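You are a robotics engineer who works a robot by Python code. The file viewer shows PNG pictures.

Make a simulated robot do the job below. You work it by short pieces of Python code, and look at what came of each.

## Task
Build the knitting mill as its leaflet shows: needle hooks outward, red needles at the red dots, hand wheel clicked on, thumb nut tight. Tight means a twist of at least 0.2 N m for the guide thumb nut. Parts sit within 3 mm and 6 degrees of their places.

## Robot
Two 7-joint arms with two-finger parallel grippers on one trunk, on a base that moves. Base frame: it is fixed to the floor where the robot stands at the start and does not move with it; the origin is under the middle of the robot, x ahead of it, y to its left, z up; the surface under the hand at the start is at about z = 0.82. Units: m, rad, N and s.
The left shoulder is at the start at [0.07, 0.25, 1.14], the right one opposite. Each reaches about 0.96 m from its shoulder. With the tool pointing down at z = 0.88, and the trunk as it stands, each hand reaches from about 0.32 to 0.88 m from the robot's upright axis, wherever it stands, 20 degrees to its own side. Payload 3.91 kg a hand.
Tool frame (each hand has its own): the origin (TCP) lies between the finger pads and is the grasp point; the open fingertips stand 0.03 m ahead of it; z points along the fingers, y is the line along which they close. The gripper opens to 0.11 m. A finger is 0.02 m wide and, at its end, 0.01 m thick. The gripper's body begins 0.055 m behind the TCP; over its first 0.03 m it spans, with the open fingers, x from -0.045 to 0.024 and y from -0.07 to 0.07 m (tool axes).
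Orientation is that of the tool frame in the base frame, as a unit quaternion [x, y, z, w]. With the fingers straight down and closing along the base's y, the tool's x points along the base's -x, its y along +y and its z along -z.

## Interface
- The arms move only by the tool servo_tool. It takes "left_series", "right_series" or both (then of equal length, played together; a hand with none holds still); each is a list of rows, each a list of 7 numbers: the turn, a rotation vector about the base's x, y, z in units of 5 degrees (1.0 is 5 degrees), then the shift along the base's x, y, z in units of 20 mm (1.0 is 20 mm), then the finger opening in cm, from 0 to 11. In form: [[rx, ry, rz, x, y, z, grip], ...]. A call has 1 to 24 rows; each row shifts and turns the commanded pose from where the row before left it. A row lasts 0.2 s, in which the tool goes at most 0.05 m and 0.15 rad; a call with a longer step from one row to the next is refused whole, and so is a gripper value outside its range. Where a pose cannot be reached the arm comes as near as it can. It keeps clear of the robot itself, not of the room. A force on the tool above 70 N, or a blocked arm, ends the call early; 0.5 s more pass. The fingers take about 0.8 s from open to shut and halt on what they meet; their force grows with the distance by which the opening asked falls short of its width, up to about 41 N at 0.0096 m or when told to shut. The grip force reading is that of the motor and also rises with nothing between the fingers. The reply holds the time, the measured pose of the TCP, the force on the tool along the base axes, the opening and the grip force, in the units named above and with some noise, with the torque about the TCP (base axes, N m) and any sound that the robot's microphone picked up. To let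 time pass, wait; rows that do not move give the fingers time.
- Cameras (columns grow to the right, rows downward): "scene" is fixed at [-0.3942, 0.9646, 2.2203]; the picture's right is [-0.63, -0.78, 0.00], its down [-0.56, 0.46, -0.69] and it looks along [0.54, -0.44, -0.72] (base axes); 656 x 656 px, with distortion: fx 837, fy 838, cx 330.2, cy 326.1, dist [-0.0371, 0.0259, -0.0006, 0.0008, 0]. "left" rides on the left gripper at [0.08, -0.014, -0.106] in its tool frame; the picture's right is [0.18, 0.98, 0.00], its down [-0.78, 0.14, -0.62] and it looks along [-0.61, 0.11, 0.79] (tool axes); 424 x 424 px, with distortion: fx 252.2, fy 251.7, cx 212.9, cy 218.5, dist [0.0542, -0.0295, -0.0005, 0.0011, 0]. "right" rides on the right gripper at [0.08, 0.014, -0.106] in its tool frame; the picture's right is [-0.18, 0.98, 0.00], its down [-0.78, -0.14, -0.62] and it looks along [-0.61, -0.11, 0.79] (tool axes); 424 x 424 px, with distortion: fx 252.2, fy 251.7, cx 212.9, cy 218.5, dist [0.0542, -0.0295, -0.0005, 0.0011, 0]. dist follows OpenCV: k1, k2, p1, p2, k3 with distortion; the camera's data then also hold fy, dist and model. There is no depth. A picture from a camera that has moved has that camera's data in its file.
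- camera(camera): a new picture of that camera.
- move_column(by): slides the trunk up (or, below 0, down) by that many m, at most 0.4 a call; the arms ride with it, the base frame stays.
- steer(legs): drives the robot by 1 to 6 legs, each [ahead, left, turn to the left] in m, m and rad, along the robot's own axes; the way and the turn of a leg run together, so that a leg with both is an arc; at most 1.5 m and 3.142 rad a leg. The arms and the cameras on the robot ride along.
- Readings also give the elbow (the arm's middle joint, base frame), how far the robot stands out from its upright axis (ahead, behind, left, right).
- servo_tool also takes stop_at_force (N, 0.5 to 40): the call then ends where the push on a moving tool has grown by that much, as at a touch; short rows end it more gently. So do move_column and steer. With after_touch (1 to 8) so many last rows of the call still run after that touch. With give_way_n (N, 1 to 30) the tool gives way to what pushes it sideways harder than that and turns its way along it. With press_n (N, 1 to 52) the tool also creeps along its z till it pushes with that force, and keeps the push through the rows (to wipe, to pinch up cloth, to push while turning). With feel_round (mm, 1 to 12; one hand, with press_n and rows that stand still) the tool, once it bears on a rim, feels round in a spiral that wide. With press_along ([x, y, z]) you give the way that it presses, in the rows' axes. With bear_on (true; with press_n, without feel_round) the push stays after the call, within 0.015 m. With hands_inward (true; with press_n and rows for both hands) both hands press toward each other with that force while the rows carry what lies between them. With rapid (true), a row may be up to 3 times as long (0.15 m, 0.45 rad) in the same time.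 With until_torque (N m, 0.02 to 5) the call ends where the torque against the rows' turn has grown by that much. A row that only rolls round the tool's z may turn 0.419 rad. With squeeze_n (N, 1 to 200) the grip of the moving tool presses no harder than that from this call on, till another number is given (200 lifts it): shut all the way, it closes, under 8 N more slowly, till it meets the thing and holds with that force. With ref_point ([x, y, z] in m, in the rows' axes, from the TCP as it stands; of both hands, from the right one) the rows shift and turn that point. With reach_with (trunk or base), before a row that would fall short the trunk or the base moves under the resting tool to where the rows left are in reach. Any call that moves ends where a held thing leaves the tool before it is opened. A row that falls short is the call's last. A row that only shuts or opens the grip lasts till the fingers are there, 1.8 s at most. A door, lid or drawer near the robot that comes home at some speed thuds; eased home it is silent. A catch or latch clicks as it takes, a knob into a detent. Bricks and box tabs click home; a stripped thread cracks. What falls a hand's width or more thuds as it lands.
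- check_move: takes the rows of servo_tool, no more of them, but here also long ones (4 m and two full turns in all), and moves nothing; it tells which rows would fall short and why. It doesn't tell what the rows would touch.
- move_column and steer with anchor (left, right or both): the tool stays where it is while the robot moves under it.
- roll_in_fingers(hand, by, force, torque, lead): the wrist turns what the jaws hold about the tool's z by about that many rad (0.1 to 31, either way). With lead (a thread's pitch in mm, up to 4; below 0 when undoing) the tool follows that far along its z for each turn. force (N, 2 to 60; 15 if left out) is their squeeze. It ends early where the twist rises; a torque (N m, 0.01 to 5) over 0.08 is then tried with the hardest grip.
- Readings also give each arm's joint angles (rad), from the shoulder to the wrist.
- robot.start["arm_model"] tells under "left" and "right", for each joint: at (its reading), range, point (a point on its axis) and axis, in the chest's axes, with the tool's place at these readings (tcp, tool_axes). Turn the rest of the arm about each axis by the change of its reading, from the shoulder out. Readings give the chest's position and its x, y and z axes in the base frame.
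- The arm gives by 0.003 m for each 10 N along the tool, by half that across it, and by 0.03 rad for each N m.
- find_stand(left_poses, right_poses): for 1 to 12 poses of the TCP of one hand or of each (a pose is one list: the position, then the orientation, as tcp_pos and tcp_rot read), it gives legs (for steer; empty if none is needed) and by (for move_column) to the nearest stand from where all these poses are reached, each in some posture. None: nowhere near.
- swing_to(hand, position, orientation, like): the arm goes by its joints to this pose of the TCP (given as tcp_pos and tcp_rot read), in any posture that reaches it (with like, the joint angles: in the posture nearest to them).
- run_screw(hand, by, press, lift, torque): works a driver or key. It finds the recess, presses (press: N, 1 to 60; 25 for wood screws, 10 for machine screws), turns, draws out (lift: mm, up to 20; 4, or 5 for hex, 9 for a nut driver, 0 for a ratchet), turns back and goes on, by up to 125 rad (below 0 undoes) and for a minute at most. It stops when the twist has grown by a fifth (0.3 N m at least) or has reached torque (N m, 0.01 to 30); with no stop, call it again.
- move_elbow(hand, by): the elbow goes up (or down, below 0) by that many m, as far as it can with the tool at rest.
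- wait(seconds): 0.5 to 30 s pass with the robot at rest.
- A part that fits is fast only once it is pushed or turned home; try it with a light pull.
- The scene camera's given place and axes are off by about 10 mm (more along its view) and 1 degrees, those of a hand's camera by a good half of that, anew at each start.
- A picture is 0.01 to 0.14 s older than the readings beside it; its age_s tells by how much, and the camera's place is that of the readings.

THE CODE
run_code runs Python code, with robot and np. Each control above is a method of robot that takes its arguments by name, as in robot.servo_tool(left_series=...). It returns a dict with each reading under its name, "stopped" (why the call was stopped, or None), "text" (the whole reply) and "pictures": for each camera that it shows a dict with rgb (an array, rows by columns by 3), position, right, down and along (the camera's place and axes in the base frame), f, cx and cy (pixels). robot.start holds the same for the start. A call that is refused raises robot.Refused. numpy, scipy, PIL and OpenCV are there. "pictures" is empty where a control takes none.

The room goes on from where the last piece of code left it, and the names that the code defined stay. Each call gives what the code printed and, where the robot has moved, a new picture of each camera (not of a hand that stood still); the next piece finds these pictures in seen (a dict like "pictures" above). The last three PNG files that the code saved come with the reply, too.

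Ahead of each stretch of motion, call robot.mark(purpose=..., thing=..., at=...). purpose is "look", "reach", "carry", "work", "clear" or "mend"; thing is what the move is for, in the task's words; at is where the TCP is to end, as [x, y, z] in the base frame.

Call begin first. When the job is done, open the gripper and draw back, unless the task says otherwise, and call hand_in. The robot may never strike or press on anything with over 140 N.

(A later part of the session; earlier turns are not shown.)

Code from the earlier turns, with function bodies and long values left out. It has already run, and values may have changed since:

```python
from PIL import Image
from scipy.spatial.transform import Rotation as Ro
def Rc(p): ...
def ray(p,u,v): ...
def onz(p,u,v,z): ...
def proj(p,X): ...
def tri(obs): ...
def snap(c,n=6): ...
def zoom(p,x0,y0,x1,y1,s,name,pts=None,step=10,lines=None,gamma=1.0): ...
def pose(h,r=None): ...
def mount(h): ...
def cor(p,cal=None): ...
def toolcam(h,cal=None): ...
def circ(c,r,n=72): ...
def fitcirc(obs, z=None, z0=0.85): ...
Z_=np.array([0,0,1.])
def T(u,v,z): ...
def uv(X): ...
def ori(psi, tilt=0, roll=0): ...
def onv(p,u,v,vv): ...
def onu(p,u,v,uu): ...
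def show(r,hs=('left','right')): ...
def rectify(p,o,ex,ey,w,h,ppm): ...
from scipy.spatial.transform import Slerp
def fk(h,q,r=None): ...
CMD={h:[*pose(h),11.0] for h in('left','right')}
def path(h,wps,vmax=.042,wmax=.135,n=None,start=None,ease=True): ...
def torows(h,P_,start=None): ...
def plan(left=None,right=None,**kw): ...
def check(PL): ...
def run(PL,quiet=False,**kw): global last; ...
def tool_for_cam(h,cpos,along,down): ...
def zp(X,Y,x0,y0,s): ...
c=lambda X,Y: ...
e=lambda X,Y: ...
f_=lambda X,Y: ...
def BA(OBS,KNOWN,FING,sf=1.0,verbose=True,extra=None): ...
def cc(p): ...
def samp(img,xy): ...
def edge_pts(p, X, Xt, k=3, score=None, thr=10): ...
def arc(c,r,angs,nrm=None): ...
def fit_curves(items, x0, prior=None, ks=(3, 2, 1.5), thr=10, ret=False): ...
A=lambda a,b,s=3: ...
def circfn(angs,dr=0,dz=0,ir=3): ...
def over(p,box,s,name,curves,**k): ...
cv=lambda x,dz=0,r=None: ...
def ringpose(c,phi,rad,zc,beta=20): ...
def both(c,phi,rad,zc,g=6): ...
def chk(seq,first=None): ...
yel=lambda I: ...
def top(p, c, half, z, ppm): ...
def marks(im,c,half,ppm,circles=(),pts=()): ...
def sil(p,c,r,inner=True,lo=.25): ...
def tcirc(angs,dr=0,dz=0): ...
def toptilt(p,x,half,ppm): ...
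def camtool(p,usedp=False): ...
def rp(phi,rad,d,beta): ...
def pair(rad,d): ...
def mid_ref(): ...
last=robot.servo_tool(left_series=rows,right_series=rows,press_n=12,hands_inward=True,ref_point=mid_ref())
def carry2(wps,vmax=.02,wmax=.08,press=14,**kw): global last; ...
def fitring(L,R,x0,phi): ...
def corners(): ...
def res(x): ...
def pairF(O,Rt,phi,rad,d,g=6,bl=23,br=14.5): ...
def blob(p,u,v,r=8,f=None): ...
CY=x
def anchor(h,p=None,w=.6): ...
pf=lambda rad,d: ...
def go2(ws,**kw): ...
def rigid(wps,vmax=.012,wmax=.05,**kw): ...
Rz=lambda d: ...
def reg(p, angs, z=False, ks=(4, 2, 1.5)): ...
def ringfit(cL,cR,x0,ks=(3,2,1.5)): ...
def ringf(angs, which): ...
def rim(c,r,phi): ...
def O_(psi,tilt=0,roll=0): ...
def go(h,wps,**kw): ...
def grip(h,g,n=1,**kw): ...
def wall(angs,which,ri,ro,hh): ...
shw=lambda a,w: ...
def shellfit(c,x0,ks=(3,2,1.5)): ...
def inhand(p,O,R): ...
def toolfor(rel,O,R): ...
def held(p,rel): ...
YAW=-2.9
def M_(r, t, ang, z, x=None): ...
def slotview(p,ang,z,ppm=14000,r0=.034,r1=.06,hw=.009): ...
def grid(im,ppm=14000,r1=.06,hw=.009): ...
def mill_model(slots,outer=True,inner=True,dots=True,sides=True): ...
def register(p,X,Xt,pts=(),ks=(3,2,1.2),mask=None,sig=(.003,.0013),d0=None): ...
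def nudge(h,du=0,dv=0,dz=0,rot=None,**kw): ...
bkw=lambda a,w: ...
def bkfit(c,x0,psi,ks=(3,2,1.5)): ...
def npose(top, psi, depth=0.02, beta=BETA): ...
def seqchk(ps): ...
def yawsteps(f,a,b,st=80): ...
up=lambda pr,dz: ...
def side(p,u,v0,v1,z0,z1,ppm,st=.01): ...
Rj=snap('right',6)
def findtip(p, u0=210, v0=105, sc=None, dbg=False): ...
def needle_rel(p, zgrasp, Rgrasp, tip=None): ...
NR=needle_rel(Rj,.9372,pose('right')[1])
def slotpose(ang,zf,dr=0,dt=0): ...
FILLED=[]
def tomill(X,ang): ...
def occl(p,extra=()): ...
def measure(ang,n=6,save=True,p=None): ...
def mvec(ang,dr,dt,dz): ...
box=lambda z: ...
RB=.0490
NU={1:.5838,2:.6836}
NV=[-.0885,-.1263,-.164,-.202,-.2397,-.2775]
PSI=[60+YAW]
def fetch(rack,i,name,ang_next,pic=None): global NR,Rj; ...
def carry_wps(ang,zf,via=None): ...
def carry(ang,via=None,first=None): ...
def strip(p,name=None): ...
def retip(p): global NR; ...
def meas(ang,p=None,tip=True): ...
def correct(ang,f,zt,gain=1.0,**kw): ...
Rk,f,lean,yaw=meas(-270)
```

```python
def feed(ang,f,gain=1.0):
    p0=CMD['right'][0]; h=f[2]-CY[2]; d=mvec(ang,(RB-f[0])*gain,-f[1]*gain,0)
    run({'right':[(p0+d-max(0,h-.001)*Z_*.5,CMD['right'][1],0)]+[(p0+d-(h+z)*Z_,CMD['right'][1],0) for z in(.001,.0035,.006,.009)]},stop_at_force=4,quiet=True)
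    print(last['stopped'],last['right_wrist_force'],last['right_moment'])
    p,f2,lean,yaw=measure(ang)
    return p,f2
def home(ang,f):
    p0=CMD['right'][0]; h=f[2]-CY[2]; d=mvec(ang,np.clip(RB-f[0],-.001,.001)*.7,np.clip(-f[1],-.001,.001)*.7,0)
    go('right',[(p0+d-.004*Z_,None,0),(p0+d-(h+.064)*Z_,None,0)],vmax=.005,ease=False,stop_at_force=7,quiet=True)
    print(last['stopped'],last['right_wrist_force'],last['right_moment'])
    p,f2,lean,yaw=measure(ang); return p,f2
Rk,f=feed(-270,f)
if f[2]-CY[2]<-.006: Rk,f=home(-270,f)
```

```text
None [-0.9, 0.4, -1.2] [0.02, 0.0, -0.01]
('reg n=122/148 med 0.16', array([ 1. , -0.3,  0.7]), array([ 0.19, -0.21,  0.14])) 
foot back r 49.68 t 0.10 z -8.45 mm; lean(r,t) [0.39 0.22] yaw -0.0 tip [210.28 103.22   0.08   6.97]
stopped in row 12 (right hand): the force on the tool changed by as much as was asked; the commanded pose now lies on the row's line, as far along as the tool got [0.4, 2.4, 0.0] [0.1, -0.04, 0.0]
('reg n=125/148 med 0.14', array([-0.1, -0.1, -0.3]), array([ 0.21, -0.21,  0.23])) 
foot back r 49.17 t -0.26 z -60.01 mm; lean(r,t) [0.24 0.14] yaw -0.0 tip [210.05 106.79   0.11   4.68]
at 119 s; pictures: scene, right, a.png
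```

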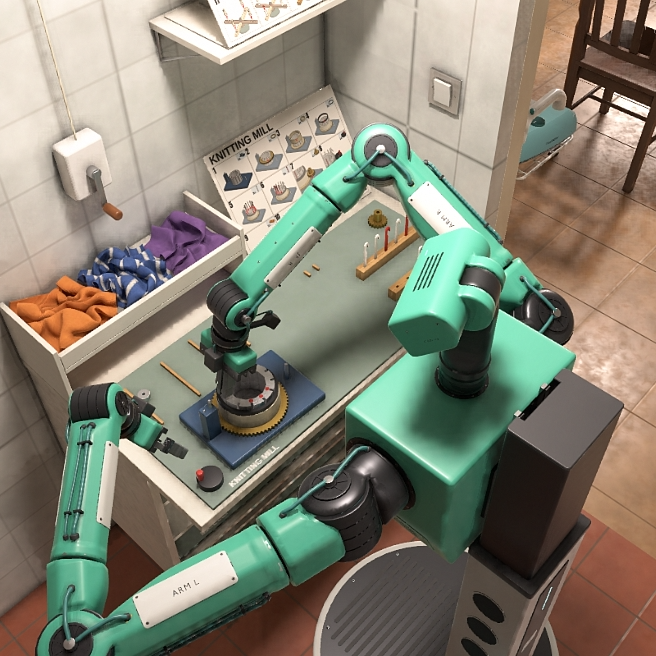

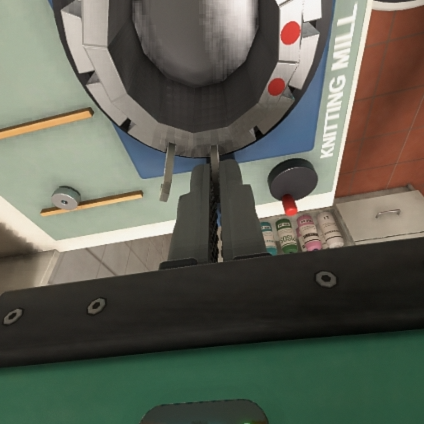

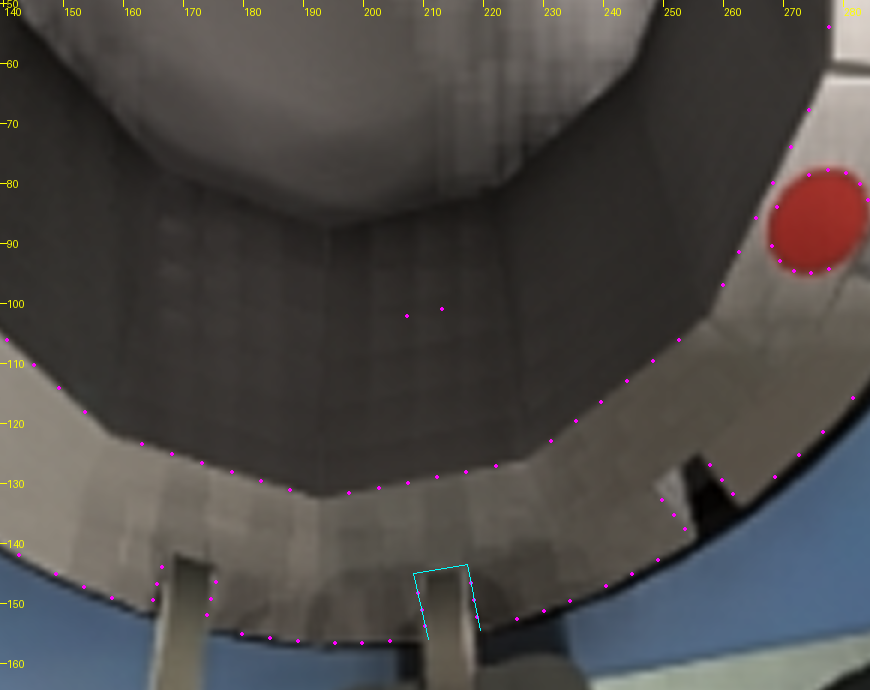

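```python
def fetch(rack,i,name,ang_next,pic=None):
    global NR,Rj
    if pic is not None: anchor('right',pic,.7)
    p0,R0_,_=CMD['right']; a0=PSI[0]
    robot.mark(purpose='clear',thing='needle just set',at=list(p0+.036*Z_))
    run({'right':[(p0,R0_,1.3),(p0+.010*Z_,R0_,1.3),(p0+.034*Z_,R0_,1.3)]},quiet=True)
    if last['stopped']: show(last,['right']); return
    q=uv(p0); rk=npose(T(NU[rack],NV[i],.9285),-90); hv=up(rk,.035); qT=uv(hv[0])
    robot.mark(purpose='reach',thing=name,at=list(rk[0]))
    f=lambda s:Slerp([0,1],Ro.concatenate([Rz((-90-a0)*s)*R0_,Rz(-(-90-a0)*(1-s))*rk[1]]))(s)
    w=[(T(q[0]*.78+qT[0]*.22,q[1]*.78+qT[1]*.22,1.02),f(.33),1.8),(T(q[0]*.27+qT[0]*.73,q[1]*.27+qT[1]*.73,1.005),f(.75),2.0),(hv[0]+T(0,.004,0),rk[1],2.0)]
    w2=[(rk[0]+.014*Z_,rk[1],1.8),(*rk,1.6)]
    PL=plan(right=w+w2,wmax=.148); c=check(PL); n=len(PL['right'])
    if 'every row' not in c: print(c); return
    if n<=24: run(PL,quiet=True)
    else:
        run(plan(right=w,wmax=.148),quiet=True)
        if not last['stopped']: go('right',w2,vmax=.016,quiet=True)
    if last['stopped']: show(last,['right']); return
    pg=snap('right',2); zg=.5*(pose('right')[0][2]+camtool(pg)[0][2]); Rg_=Ro.concatenate([pose('right')[1],camtool(pg)[1]]).mean()
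    du=uv(camtool(pg)[0])[0]-NU[rack]; print('rows',n,'at grasp: du %.1f dv %.1f dz %.1f'%(du*1e3,(uv(camtool(pg)[0])[1]-uv(rk[0])[1])*1e3,(zg-rk[0][2])*1e3),'elbow',uv(np.array(last['right_elbow'])),last['right_wrist_force'])
    if abs(du)>.003 or np.linalg.norm(last['right_wrist_force'])>3: return
    grip('right',0,quiet=True); print('grip',last['right_opening'],last['right_wrist_force'],last['right_moment'])
    if not .0015<last['right_opening']<.006: return
    robot.mark(purpose='carry',thing=name,at=list(npose(M_(.051,0,ang_next,.959),ang_next+YAW)[0]))
    go('right',[(CMD['right'][0]+.042*Z_,None,0)],vmax=.016,quiet=True)
    Rj=snap('right',6); tip=findtip(Rj,v0=103); NR=needle_rel(Rj,zg,Rg_,(210.27+.075*(tip[1]-101.6),tip[1],.075,6)); print('tip',np.round(tip,2),NR[0],last['right_wrist_force'],last['stopped'])
    anchor('right',Rj,.5)
    zoom(Rj,185,85,240,175,6,'b.png',pts=[tip[:2]])
    return not last['stopped']
def carry(ang,via=None,first=None):
    w=carry_wps(ang,CY[2]+.0045,via)
    if first is not None: w=[first]+w
    PL=plan(right=w,wmax=.148); c=check(PL); print(len(PL['right']),c)
    if 'every row' not in c: return
    run(PL,quiet=True); PSI[0]=ang+YAW
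    print(last['stopped'],last['right_wrist_force'],last['right_joint angles'],'elbow',uv(np.array(last['right_elbow'])))
    return meas(ang)
FILLED.append(90)
if fetch(1,2,'white needle 3',-240,Rk): Rk,f,lean,yaw=carry(-240,via=(.555,.28))
```

```text
rows 24 at grasp: du 0.5 dv 1.0 dz 0.4 elbow [ 0.2814 -0.329   1.1771] [0.5, -0.1, 0.0]
grip 0.003 [0.1, 0.2, -0.5] [0.0, -0.01, 0.0]
tip [211.63 105.42   0.07   6.14] [0.0194 0.     0.1069] [-0.2, -0.1, 0.0] None
20 every row is in reach
None [0.6, 0.0, 0.0] [2.143, 0.082, -1.988, 1.724, -0.869, 1.016, 2.435] elbow [0.5148 0.0414 1.3504]
retip [211.2  104.69 105.42   0.07   6.32]
('reg n=125/159 med 0.16', array([ 1.4, -0.1,  0.4]), array([ 0.24, -0.12,  0.25])) 
foot back r 49.03 t -0.27 z 4.97 mm; lean(r,t) [-0.14 -0.46] yaw -0.3 tip [211.15 104.69   0.07   6.32]
at 134 s; pictures: scene, right, b.png, a.png
```

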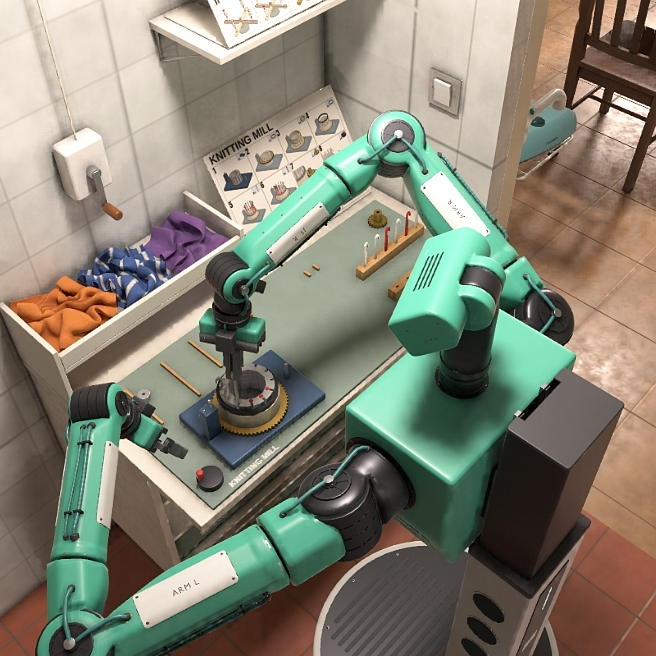

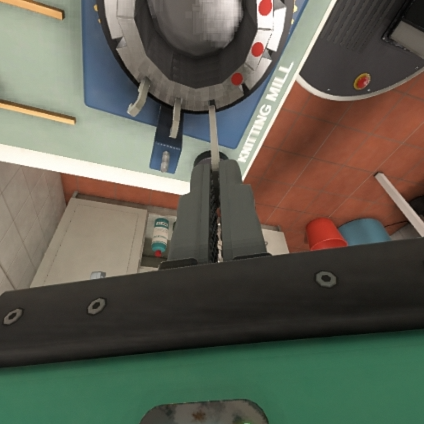

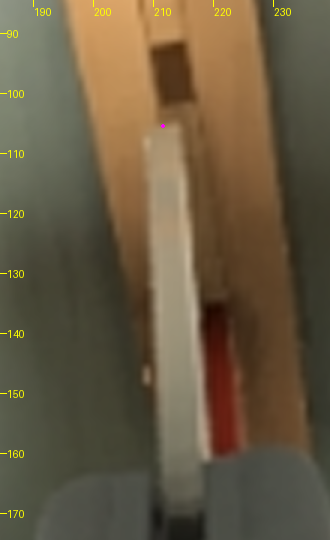

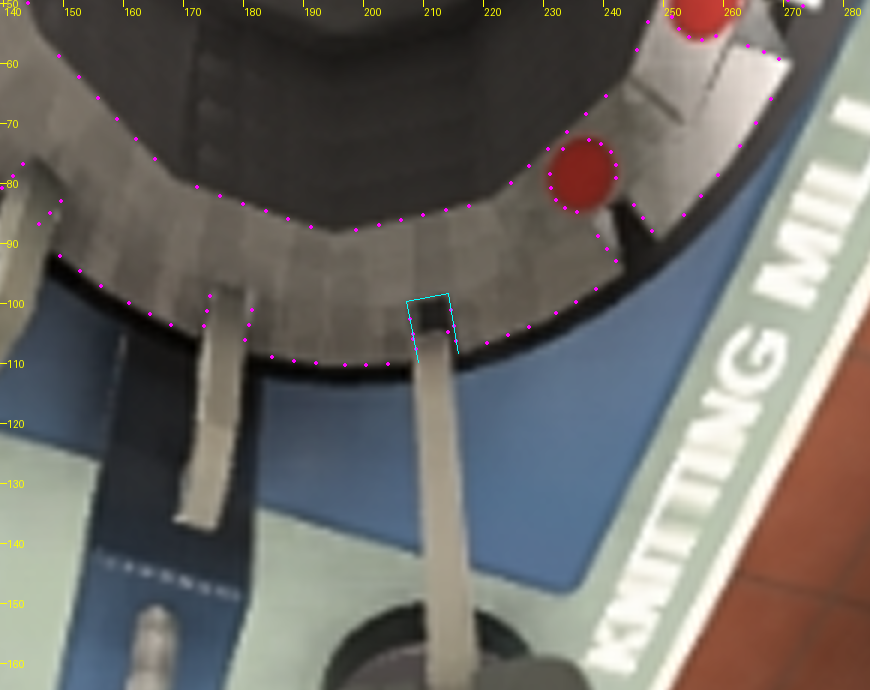

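```python
def seat(ang,f,gain=1.0,F=5):
    p0,r0,_=CMD['right']; h=f[2]-CY[2]; d=mvec(ang,np.clip(RB-f[0],-.002,.002)*gain,np.clip(-f[1],-.002,.002)*gain,0)
    zs=([min(0,.002-h),-h-.001,-h-.004] if h>0 else [-.003]); z=zs[-1]
    while z>-h-.0635: z=max(z-.005,-h-.0635); zs.append(z)
    run({'right':[(p0+d+z*Z_,r0,0) for z in zs]},stop_at_force=F,quiet=True)
    print((last['stopped'] or '')[:20],last['right_wrist_force'],last['right_moment'])
    p,f2,lean,yaw=measure(ang); return p,f2
Rk,f=seat(-240,f)
```

```text
stopped in row 14 (r [-1.9, 3.8, 0.2] [0.22, 0.06, 0.02]
('reg n=128/159 med 0.17', array([ 0.5,  0.3, -0.1]), array([ 0.14, -0.38,  0.19])) 
foot back r 49.99 t 0.54 z -49.46 mm; lean(r,t) [-0.5  -0.11] yaw -0.4 tip [211.   105.42   0.05   6.38]
at 137 s; pictures: scene, right, a.png
```

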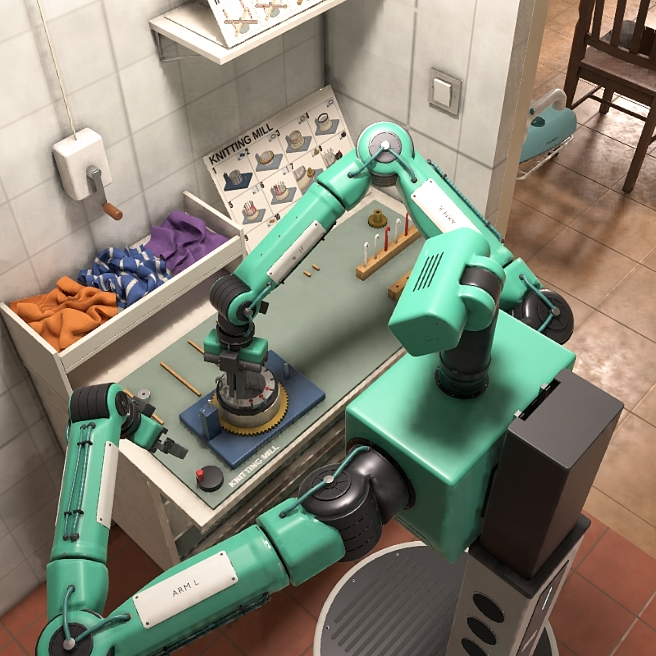

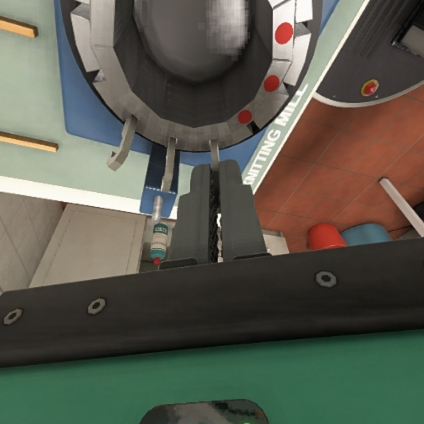

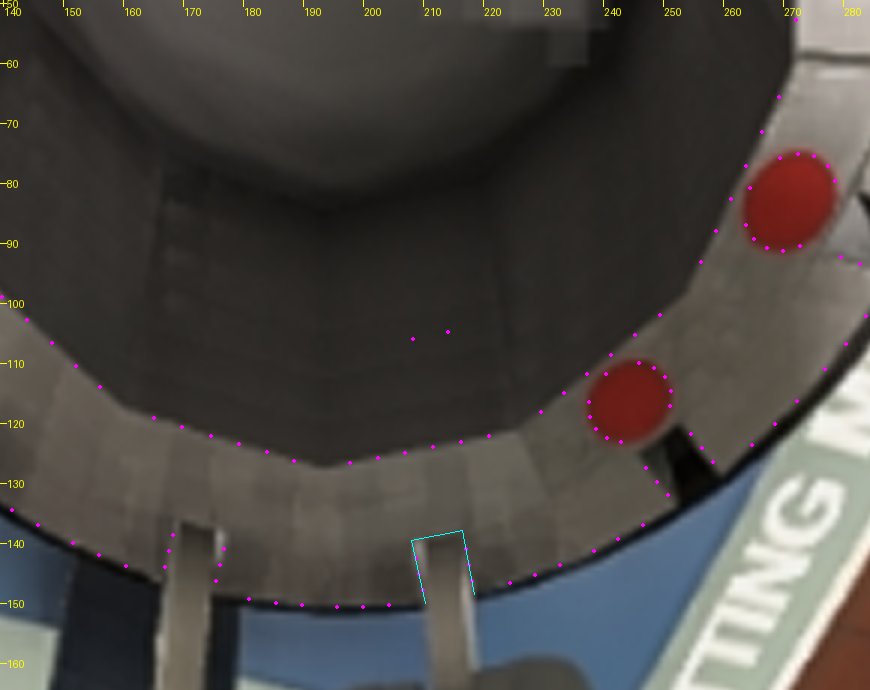

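```python
RB=.0494
def finish(ang,f,F=7):
    p0,r0,_=CMD['right']; h=f[2]-CY[2]; Fl=np.array(last['right_wrist_force'])*[1,1,0]; d=np.clip(Fl*.0003,-.0015,.0015)
    zs=[-.002]; z=zs[-1]
    while z>-h-.0635: z=max(z-.005,-h-.0635); zs.append(z)
    run({'right':[(p0+d+z*Z_,r0,0) for z in zs]},stop_at_force=F,quiet=True)
    print((last['stopped'] or '')[:20],last['right_wrist_force'],last['right_moment'])
    p,f2,lean,yaw=measure(ang); return p,f2
Rk,f=finish(-240,f)
```

```text
stopped in row 4 (ri [0.8, 0.9, 0.2] [0.1, -0.04, -0.02]
('reg n=123/159 med 0.16', array([ 0.8, -0.4,  0. ]), array([ 0.28, -0.53,  0.13])) 
foot back r 50.04 t 0.39 z -60.68 mm; lean(r,t) [-0.32 -0.04] yaw -0.4 tip [209.95 104.22   0.09   6.49]
at 138 s; pictures: scene, right, a.png
```

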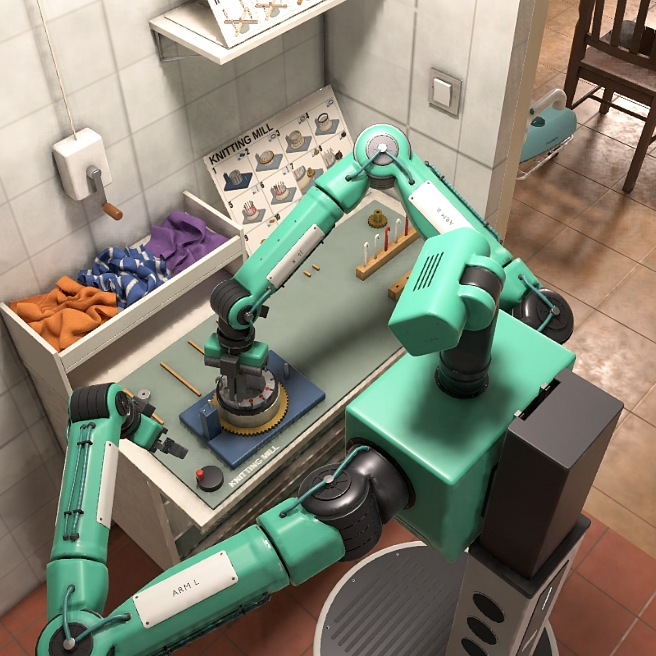

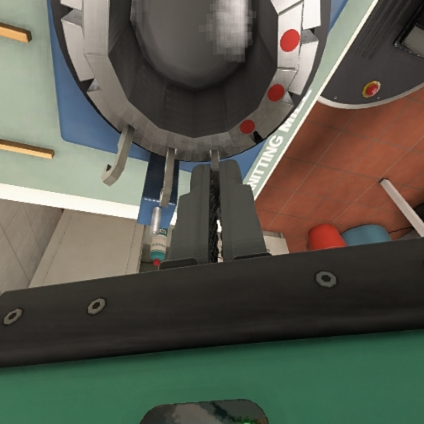

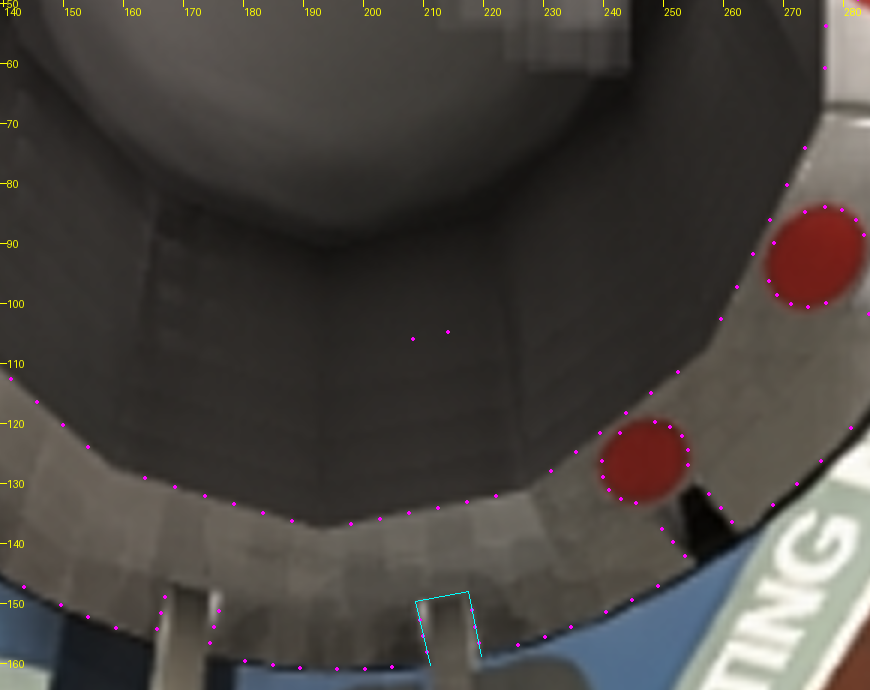

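```python
FILLED.append(120)
def clear_first(): return (CMD['right'][0]+T(-.015,.02,.066),CMD['right'][1],0)
if fetch(1,4,'white needle 4',30,Rk): Rk,f,lean,yaw=carry(30,first=clear_first())
```

```text
rows 22 at grasp: du 1.8 dv 1.9 dz 0.4 elbow [ 0.2423 -0.3393  1.1622] [0.7, 0.1, 0.2]
grip 0.0034 [-0.2, -0.1, -1.0] [-0.01, 0.06, 0.0]
tip [210.63 105.43   0.08   6.28] [0.0194 0.     0.1068] [1.1, 0.2, 1.0] None
20 every row is in reach
None [-0.3, 0.4, 0.6] [1.876, 0.157, -1.709, 1.693, -1.454, 1.342, -2.091] elbow [0.5516 0.0119 1.2569]
retip [211.1  107.03 105.43   0.06   6.07]
('reg n=89/126 med 0.19', array([ 0.9, -1.4, -1.1]), array([ 0.06, -0.12,  0.17])) 
foot back r 50.26 t -0.02 z 2.36 mm; lean(r,t) [ 0.17 -0.92] yaw 0.1 tip [211.2  107.03   0.06   6.07]
at 152 s; pictures: scene, right, b.png, a.png
```

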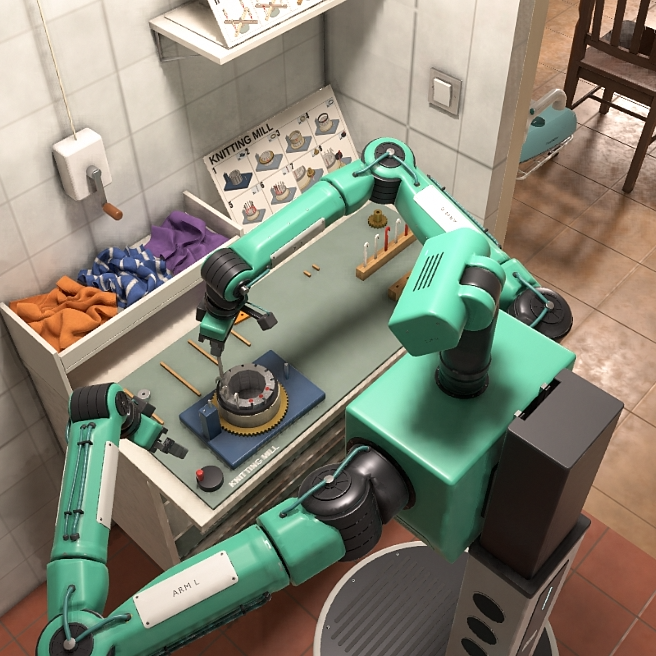

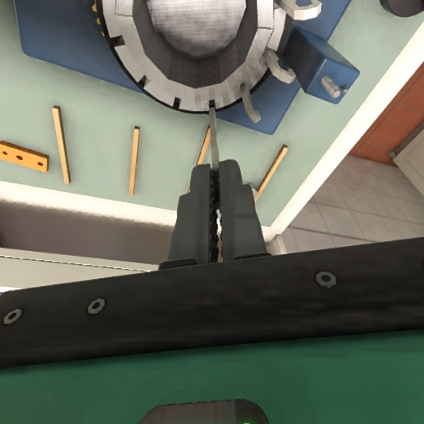

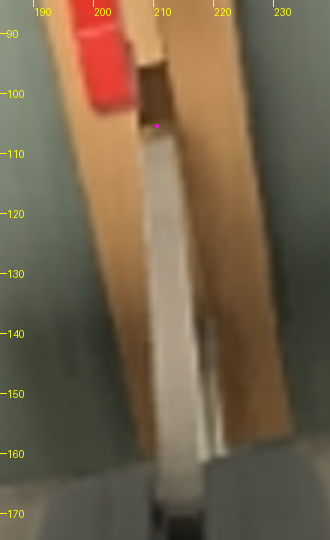

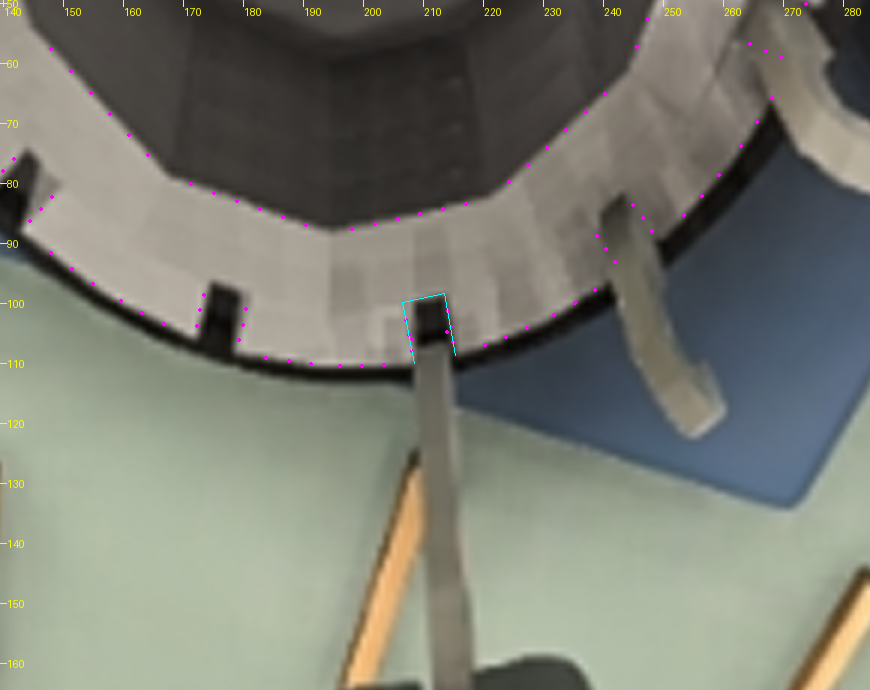

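```python
def retip(p,usev=True):
    global NR
    u,v,sl,w=findtip(p); tc=toolcam('right'); u0,v0=proj(tc,NR[0])[0]
    ex=NR[1].apply([1,0,0]); ez=NR[1].apply([0,0,1]); F0=NR[0]
    if usev and abs(v-v0)<3.5:
        o,d=ray(tc,u,v); F0=o+d*((F0-o)@ez)/(d@ez); v1=v
    else: u=u+sl*(v0-v); v1=v0
    Q=[]
    for dv in(0,50):
        o,d=ray(tc,u+sl*dv,v1+dv); Q.append(o+d*((F0-o)@ex)/(d@ex))
    upm=(Q[1]-Q[0])/np.linalg.norm(Q[1]-Q[0]); ey=np.cross(upm,ex); ey/=np.linalg.norm(ey)
    NR=(Q[0],Ro.from_matrix(np.c_[ex,ey,upm])); return np.round([u,v,v0,sl,w],2)
Rk,f,lean,yaw=meas(30,Rk)
Rk,f=seat(30,f)
```

```text
retip [211.2  107.03 105.43   0.06   6.07]
('reg n=89/126 med 0.19', array([ 0.9, -1.4, -1.1]), array([ 0.06, -0.12,  0.17])) 
foot back r 51.46 t -0.17 z 2.36 mm; lean(r,t) [ 0.17 -0.92] yaw 0.1 tip [211.2  107.03   0.06   6.07]
stopped in row 15 (r [2.3, 0.9, 0.4] [0.09, -0.08, 0.01]
('reg n=87/126 med 0.17', array([-0.5, -0.4,  0.9]), array([-0.01, -0.41,  0.07])) 
foot back r 49.87 t -0.24 z -50.67 mm; lean(r,t) [-0.42 -0.52] yaw -0.2 tip [210.76 106.44   0.09   7.39]
at 156 s; pictures: scene, right, a.png
```

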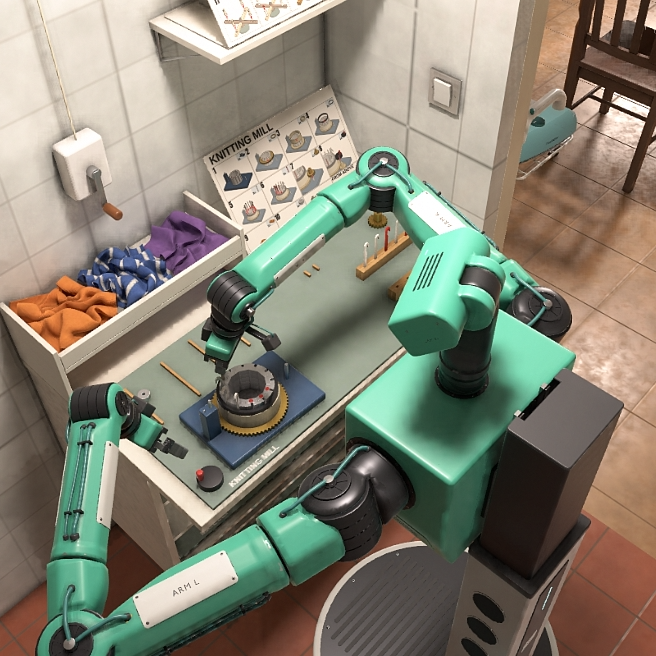

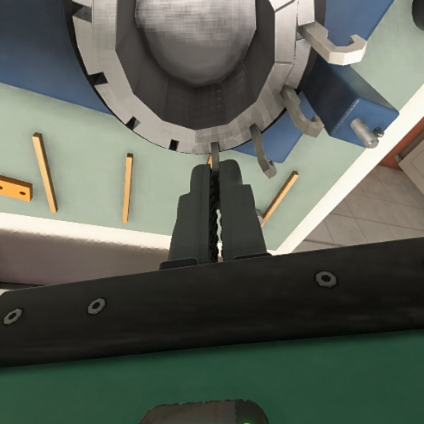

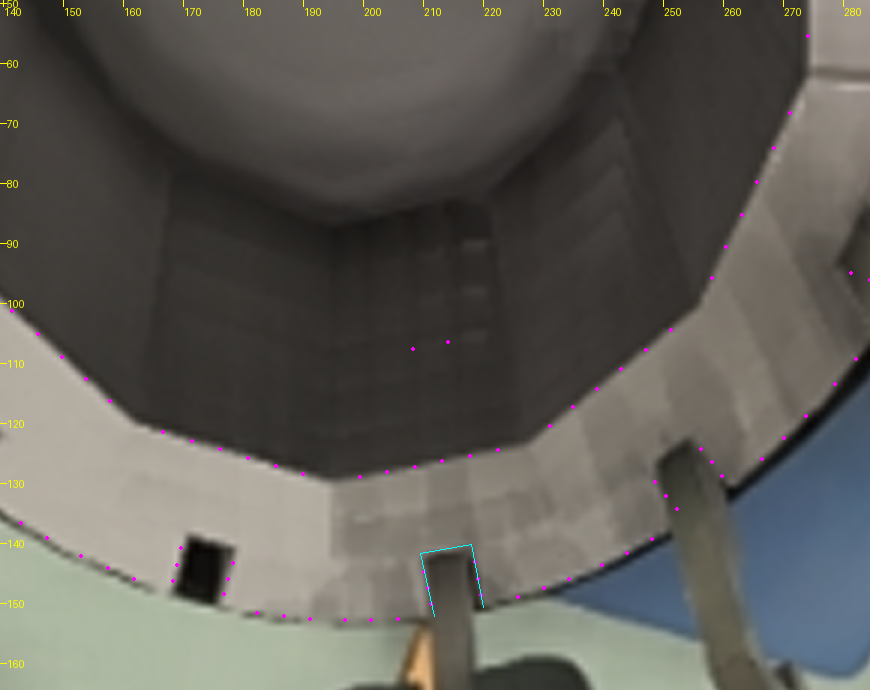

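```python
RB=.0503
Rk,f=finish(30,f)
if f[2]-CY[2]<-.0585:
    FILLED.append(30)
    if fetch(1,5,'white needle 5',0,Rk): Rk,f,lean,yaw=carry(0,first=clear_first())
```

```text
stopped in row 4 (ri [2.6, 0.8, 0.2] [0.05, -0.11, -0.01]
('reg n=80/126 med 0.11', array([-0. , -0.4,  0.1]), array([-0.01, -0.32,  0.08])) 
foot back r 49.57 t 0.46 z -60.81 mm; lean(r,t) [-0.09 -0.52] yaw -0.2 tip [210.4  105.34   0.07   5.58]
rows 20 at grasp: du 1.6 dv -1.6 dz -0.7 elbow [ 0.2284 -0.3405  1.1582] [0.3, -0.2, 0.4]
grip 0.0032 [-1.4, -0.7, -0.6] [-0.03, 0.06, -0.01]
tip [210.07 103.5    0.08   6.19] [0.021  0.0002 0.1054] [-1.0, -0.1, -0.1] None
19 every row is in reach
None [-0.1, -0.2, 0.9] [1.918, 0.157, -1.752, 1.707, -1.459, 1.403, -1.567] elbow [0.548  0.0117 1.2743]
retip [210.61 104.61 103.5    0.07   5.81]
('reg n=88/126 med 0.19', array([ 0.6,  0.1, -0. ]), array([ 0.01, -0.5 ,  0.07])) 
foot back r 49.74 t 1.40 z 4.57 mm; lean(r,t) [-0.09 -0.04] yaw -0.4 tip [210.61 104.61   0.07   5.81]
at 170 s; pictures: scene, right, b.png, a.png
```

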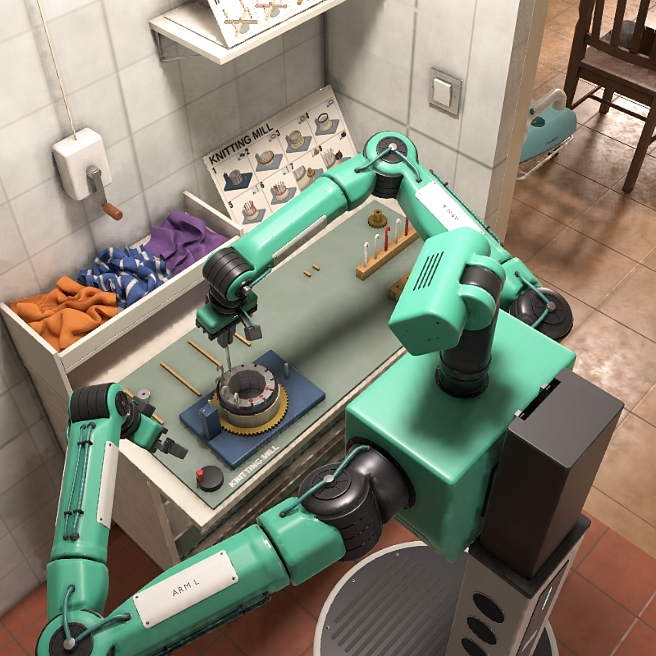

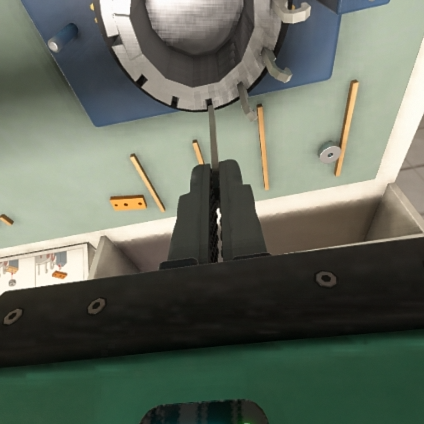

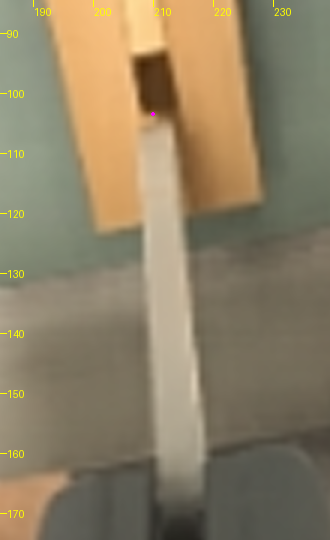

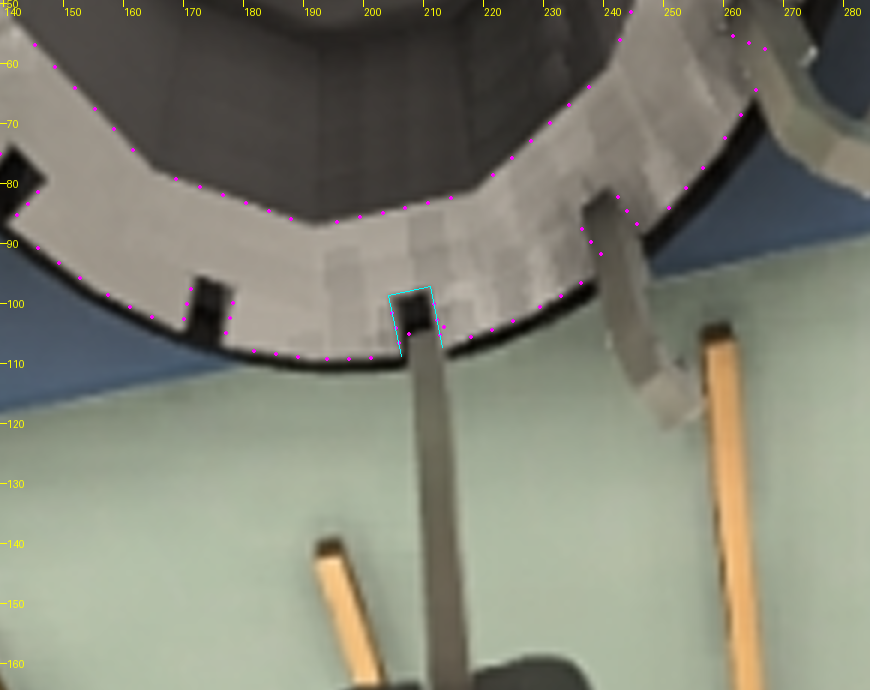

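```python
def place(ang,f):
    if abs(f[1])>.0006:
        correct(ang,f,.0022); p,f,lean,yaw=meas(ang)
        if abs(f[1])>.0011: return p,f
    p,f=seat(ang,f,F=6)
    if -.0585<f[2]-CY[2]<-.006: p,f=finish(ang,f)
    return p,f
Rk,f=place(0,f)
```

```text
retip [210.46 104.37 104.61   0.07   5.49]
('reg n=89/126 med 0.19', array([ 1.2,  0.4, -1. ]), array([ 0.02, -0.22,  0.17])) 
foot back r 50.60 t -1.78 z 2.26 mm; lean(r,t) [-0.16 -0.12] yaw -0.3 tip [210.46 104.37   0.07   5.49]
at 171 s; pictures: scene, right, a.png
```

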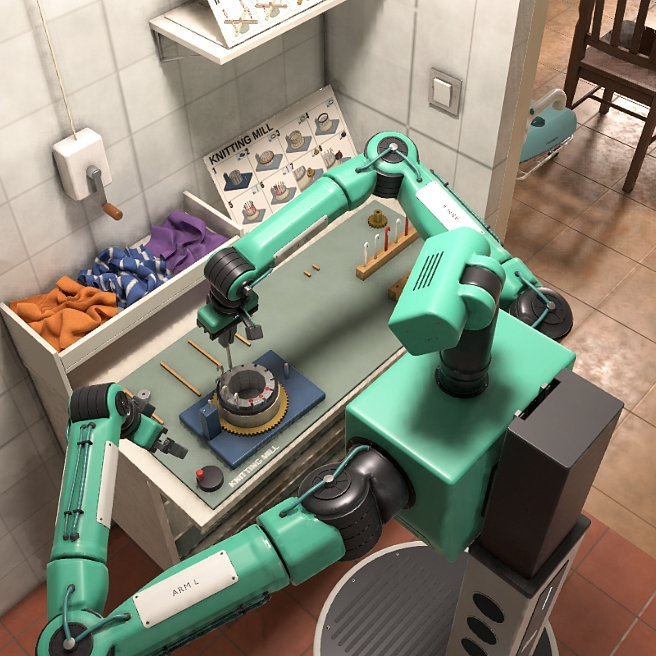

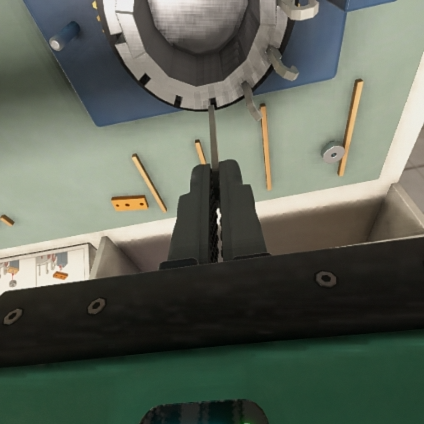

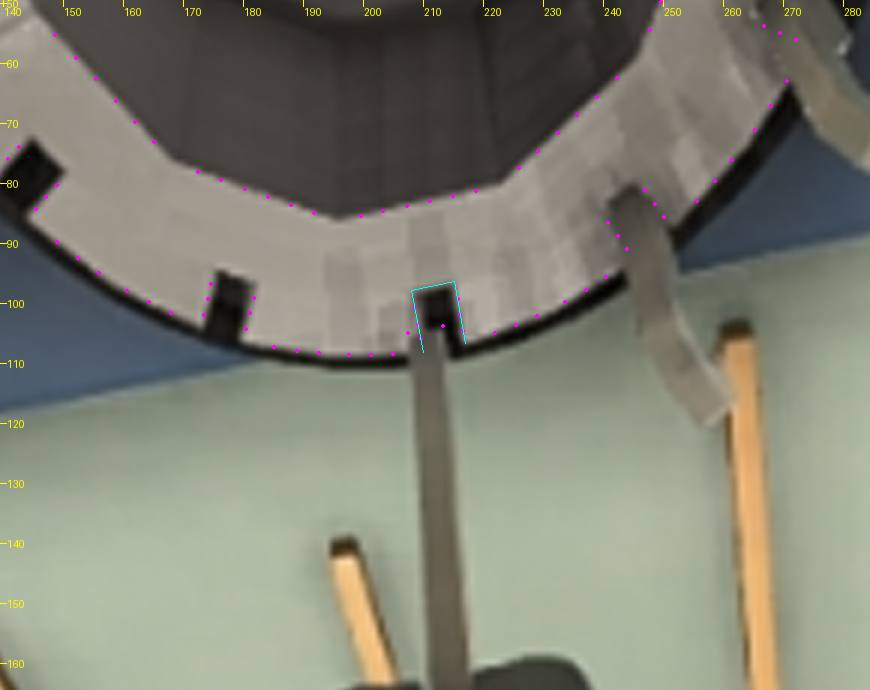

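```python
Rk,f=seat(0,f,gain=.7,F=5)
```

```text
stopped in row 15 (r [-1.2, -0.7, 0.2] [0.01, -0.02, 0.0]
('reg n=81/126 med 0.17', array([ 0.4, -0.3, -0.5]), array([-0.01, -0.36,  0.12])) 
foot back r 50.99 t -0.12 z -60.73 mm; lean(r,t) [-0.14  0.04] yaw -0.3 tip [209.81 104.18   0.1    6.27]
at 175 s; pictures: scene, right, a.png
```

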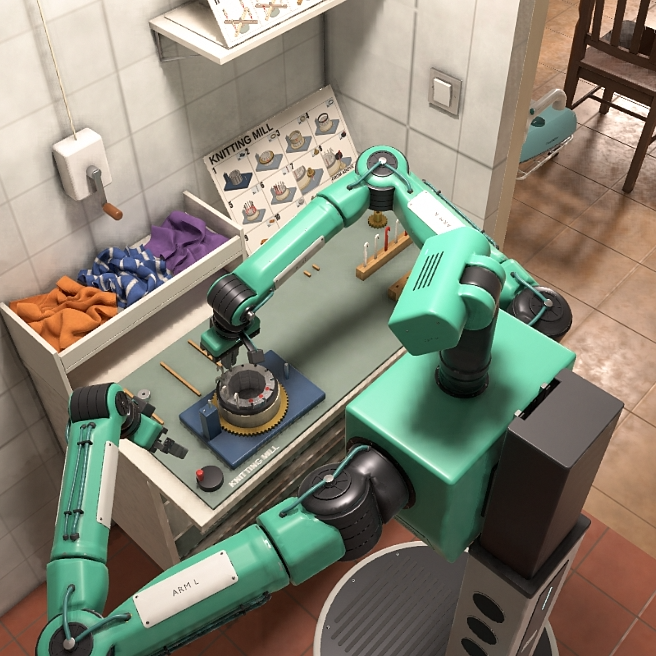

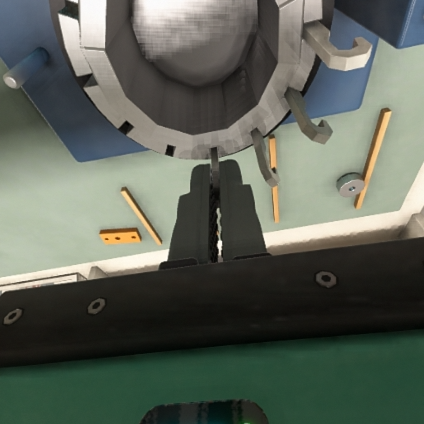

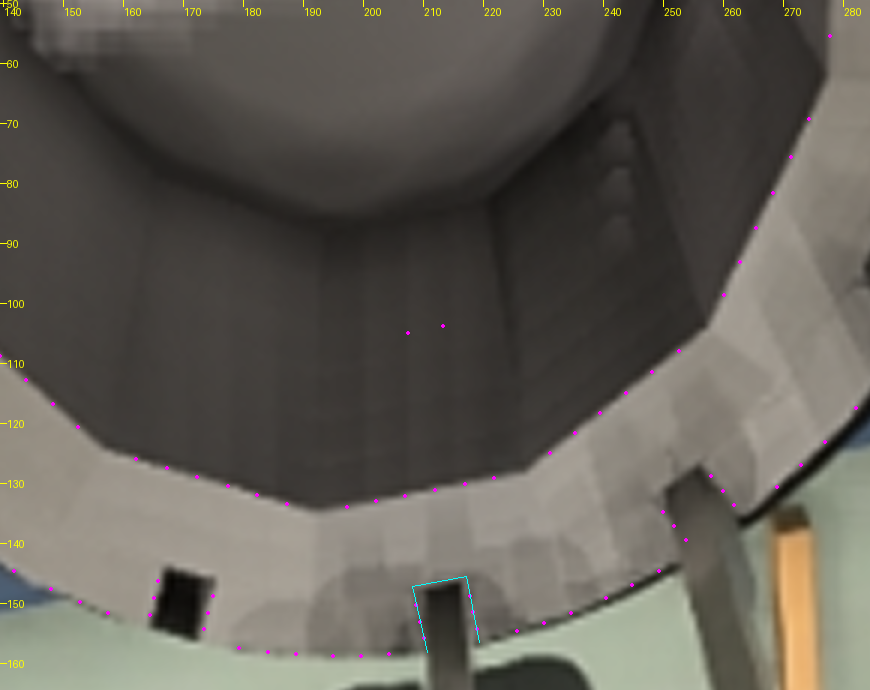

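```python
FILLED.append(0)
if fetch(2,0,'white needle 6',-30,Rk): Rk,f,lean,yaw=carry(-30)
```

```text
rows 15 at grasp: du 1.3 dv -1.0 dz 0.5 elbow [ 0.3944 -0.2678  1.2119] [-0.1, -0.8, 0.5]
grip 0.0032 [0.0, 0.3, -0.3] [-0.03, 0.0, 0.03]
tip [209.93  99.62   0.07   6.68] [0.0235 0.0005 0.1061] [-1.0, -0.1, -0.2] None
13 every row is in reach
None [0.3, -1.0, 0.4] [1.937, 0.171, -1.772, 1.723, -1.417, 1.494, -1.056] elbow [0.5436 0.0068 1.2785]
retip [209.37 100.66  99.62   0.08   5.49]
('reg n=90/126 med 0.20', array([ 0.5, -0.5, -1.5]), array([ 0.06, -0.11,  0.08])) 
foot back r 48.50 t -1.99 z 5.18 mm; lean(r,t) [0.12 0.26] yaw -0.4 tip [209.37 100.66   0.08   5.49]
at 185 s; pictures: scene, right, b.png, a.png
```

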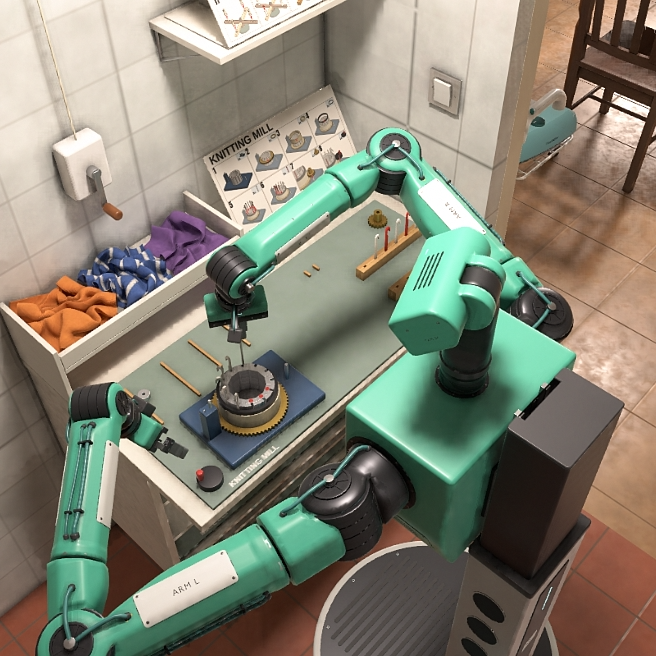

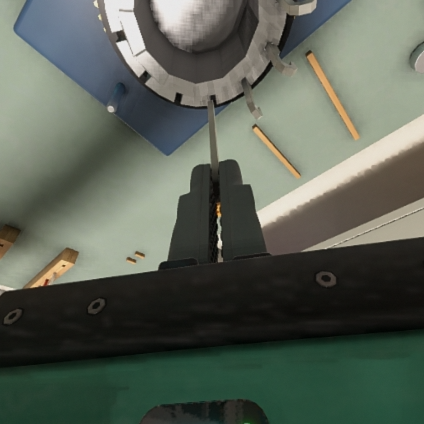

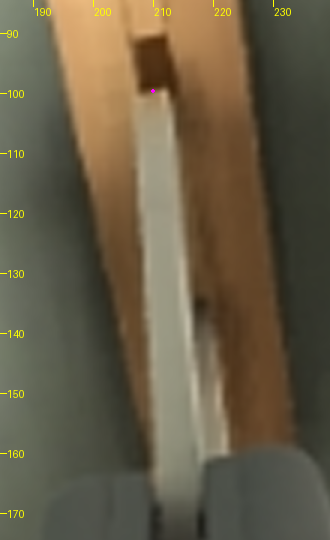

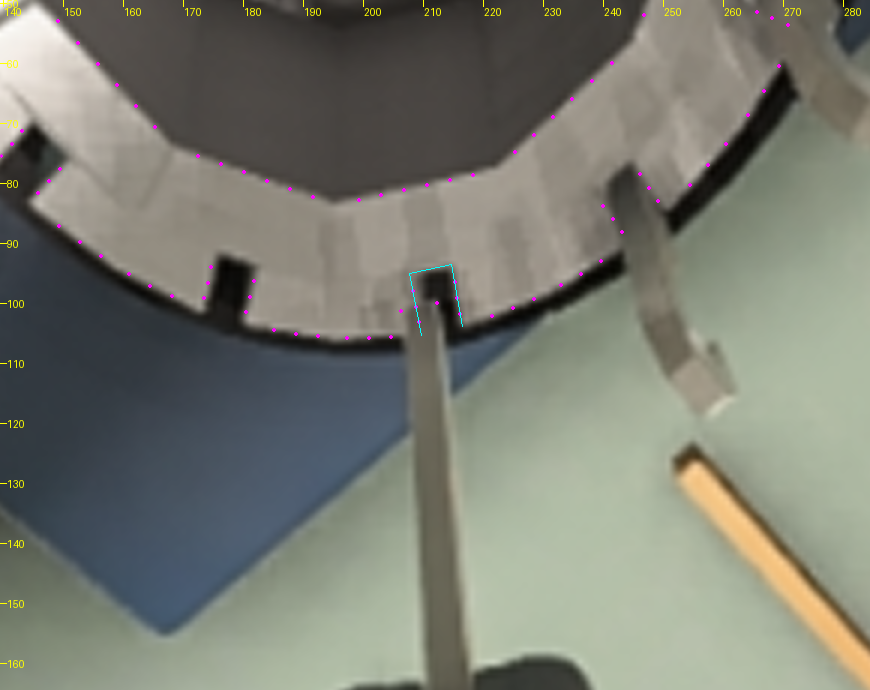

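```python
Rk,f=seat(-30,f,gain=.8,F=5)
```

```text
stopped in row 15 (r [-0.3, -0.7, 0.0] [-0.08, 0.03, 0.01]
('reg n=89/126 med 0.16', array([-0.3, -0.2, -0.6]), array([ 0.07, -0.21,  0.12])) 
foot back r 51.73 t -0.00 z -59.76 mm; lean(r,t) [0.14 0.5 ] yaw -0.4 tip [209.94 108.51   0.09   5.61]
at 189 s; pictures: scene, right, a.png
```

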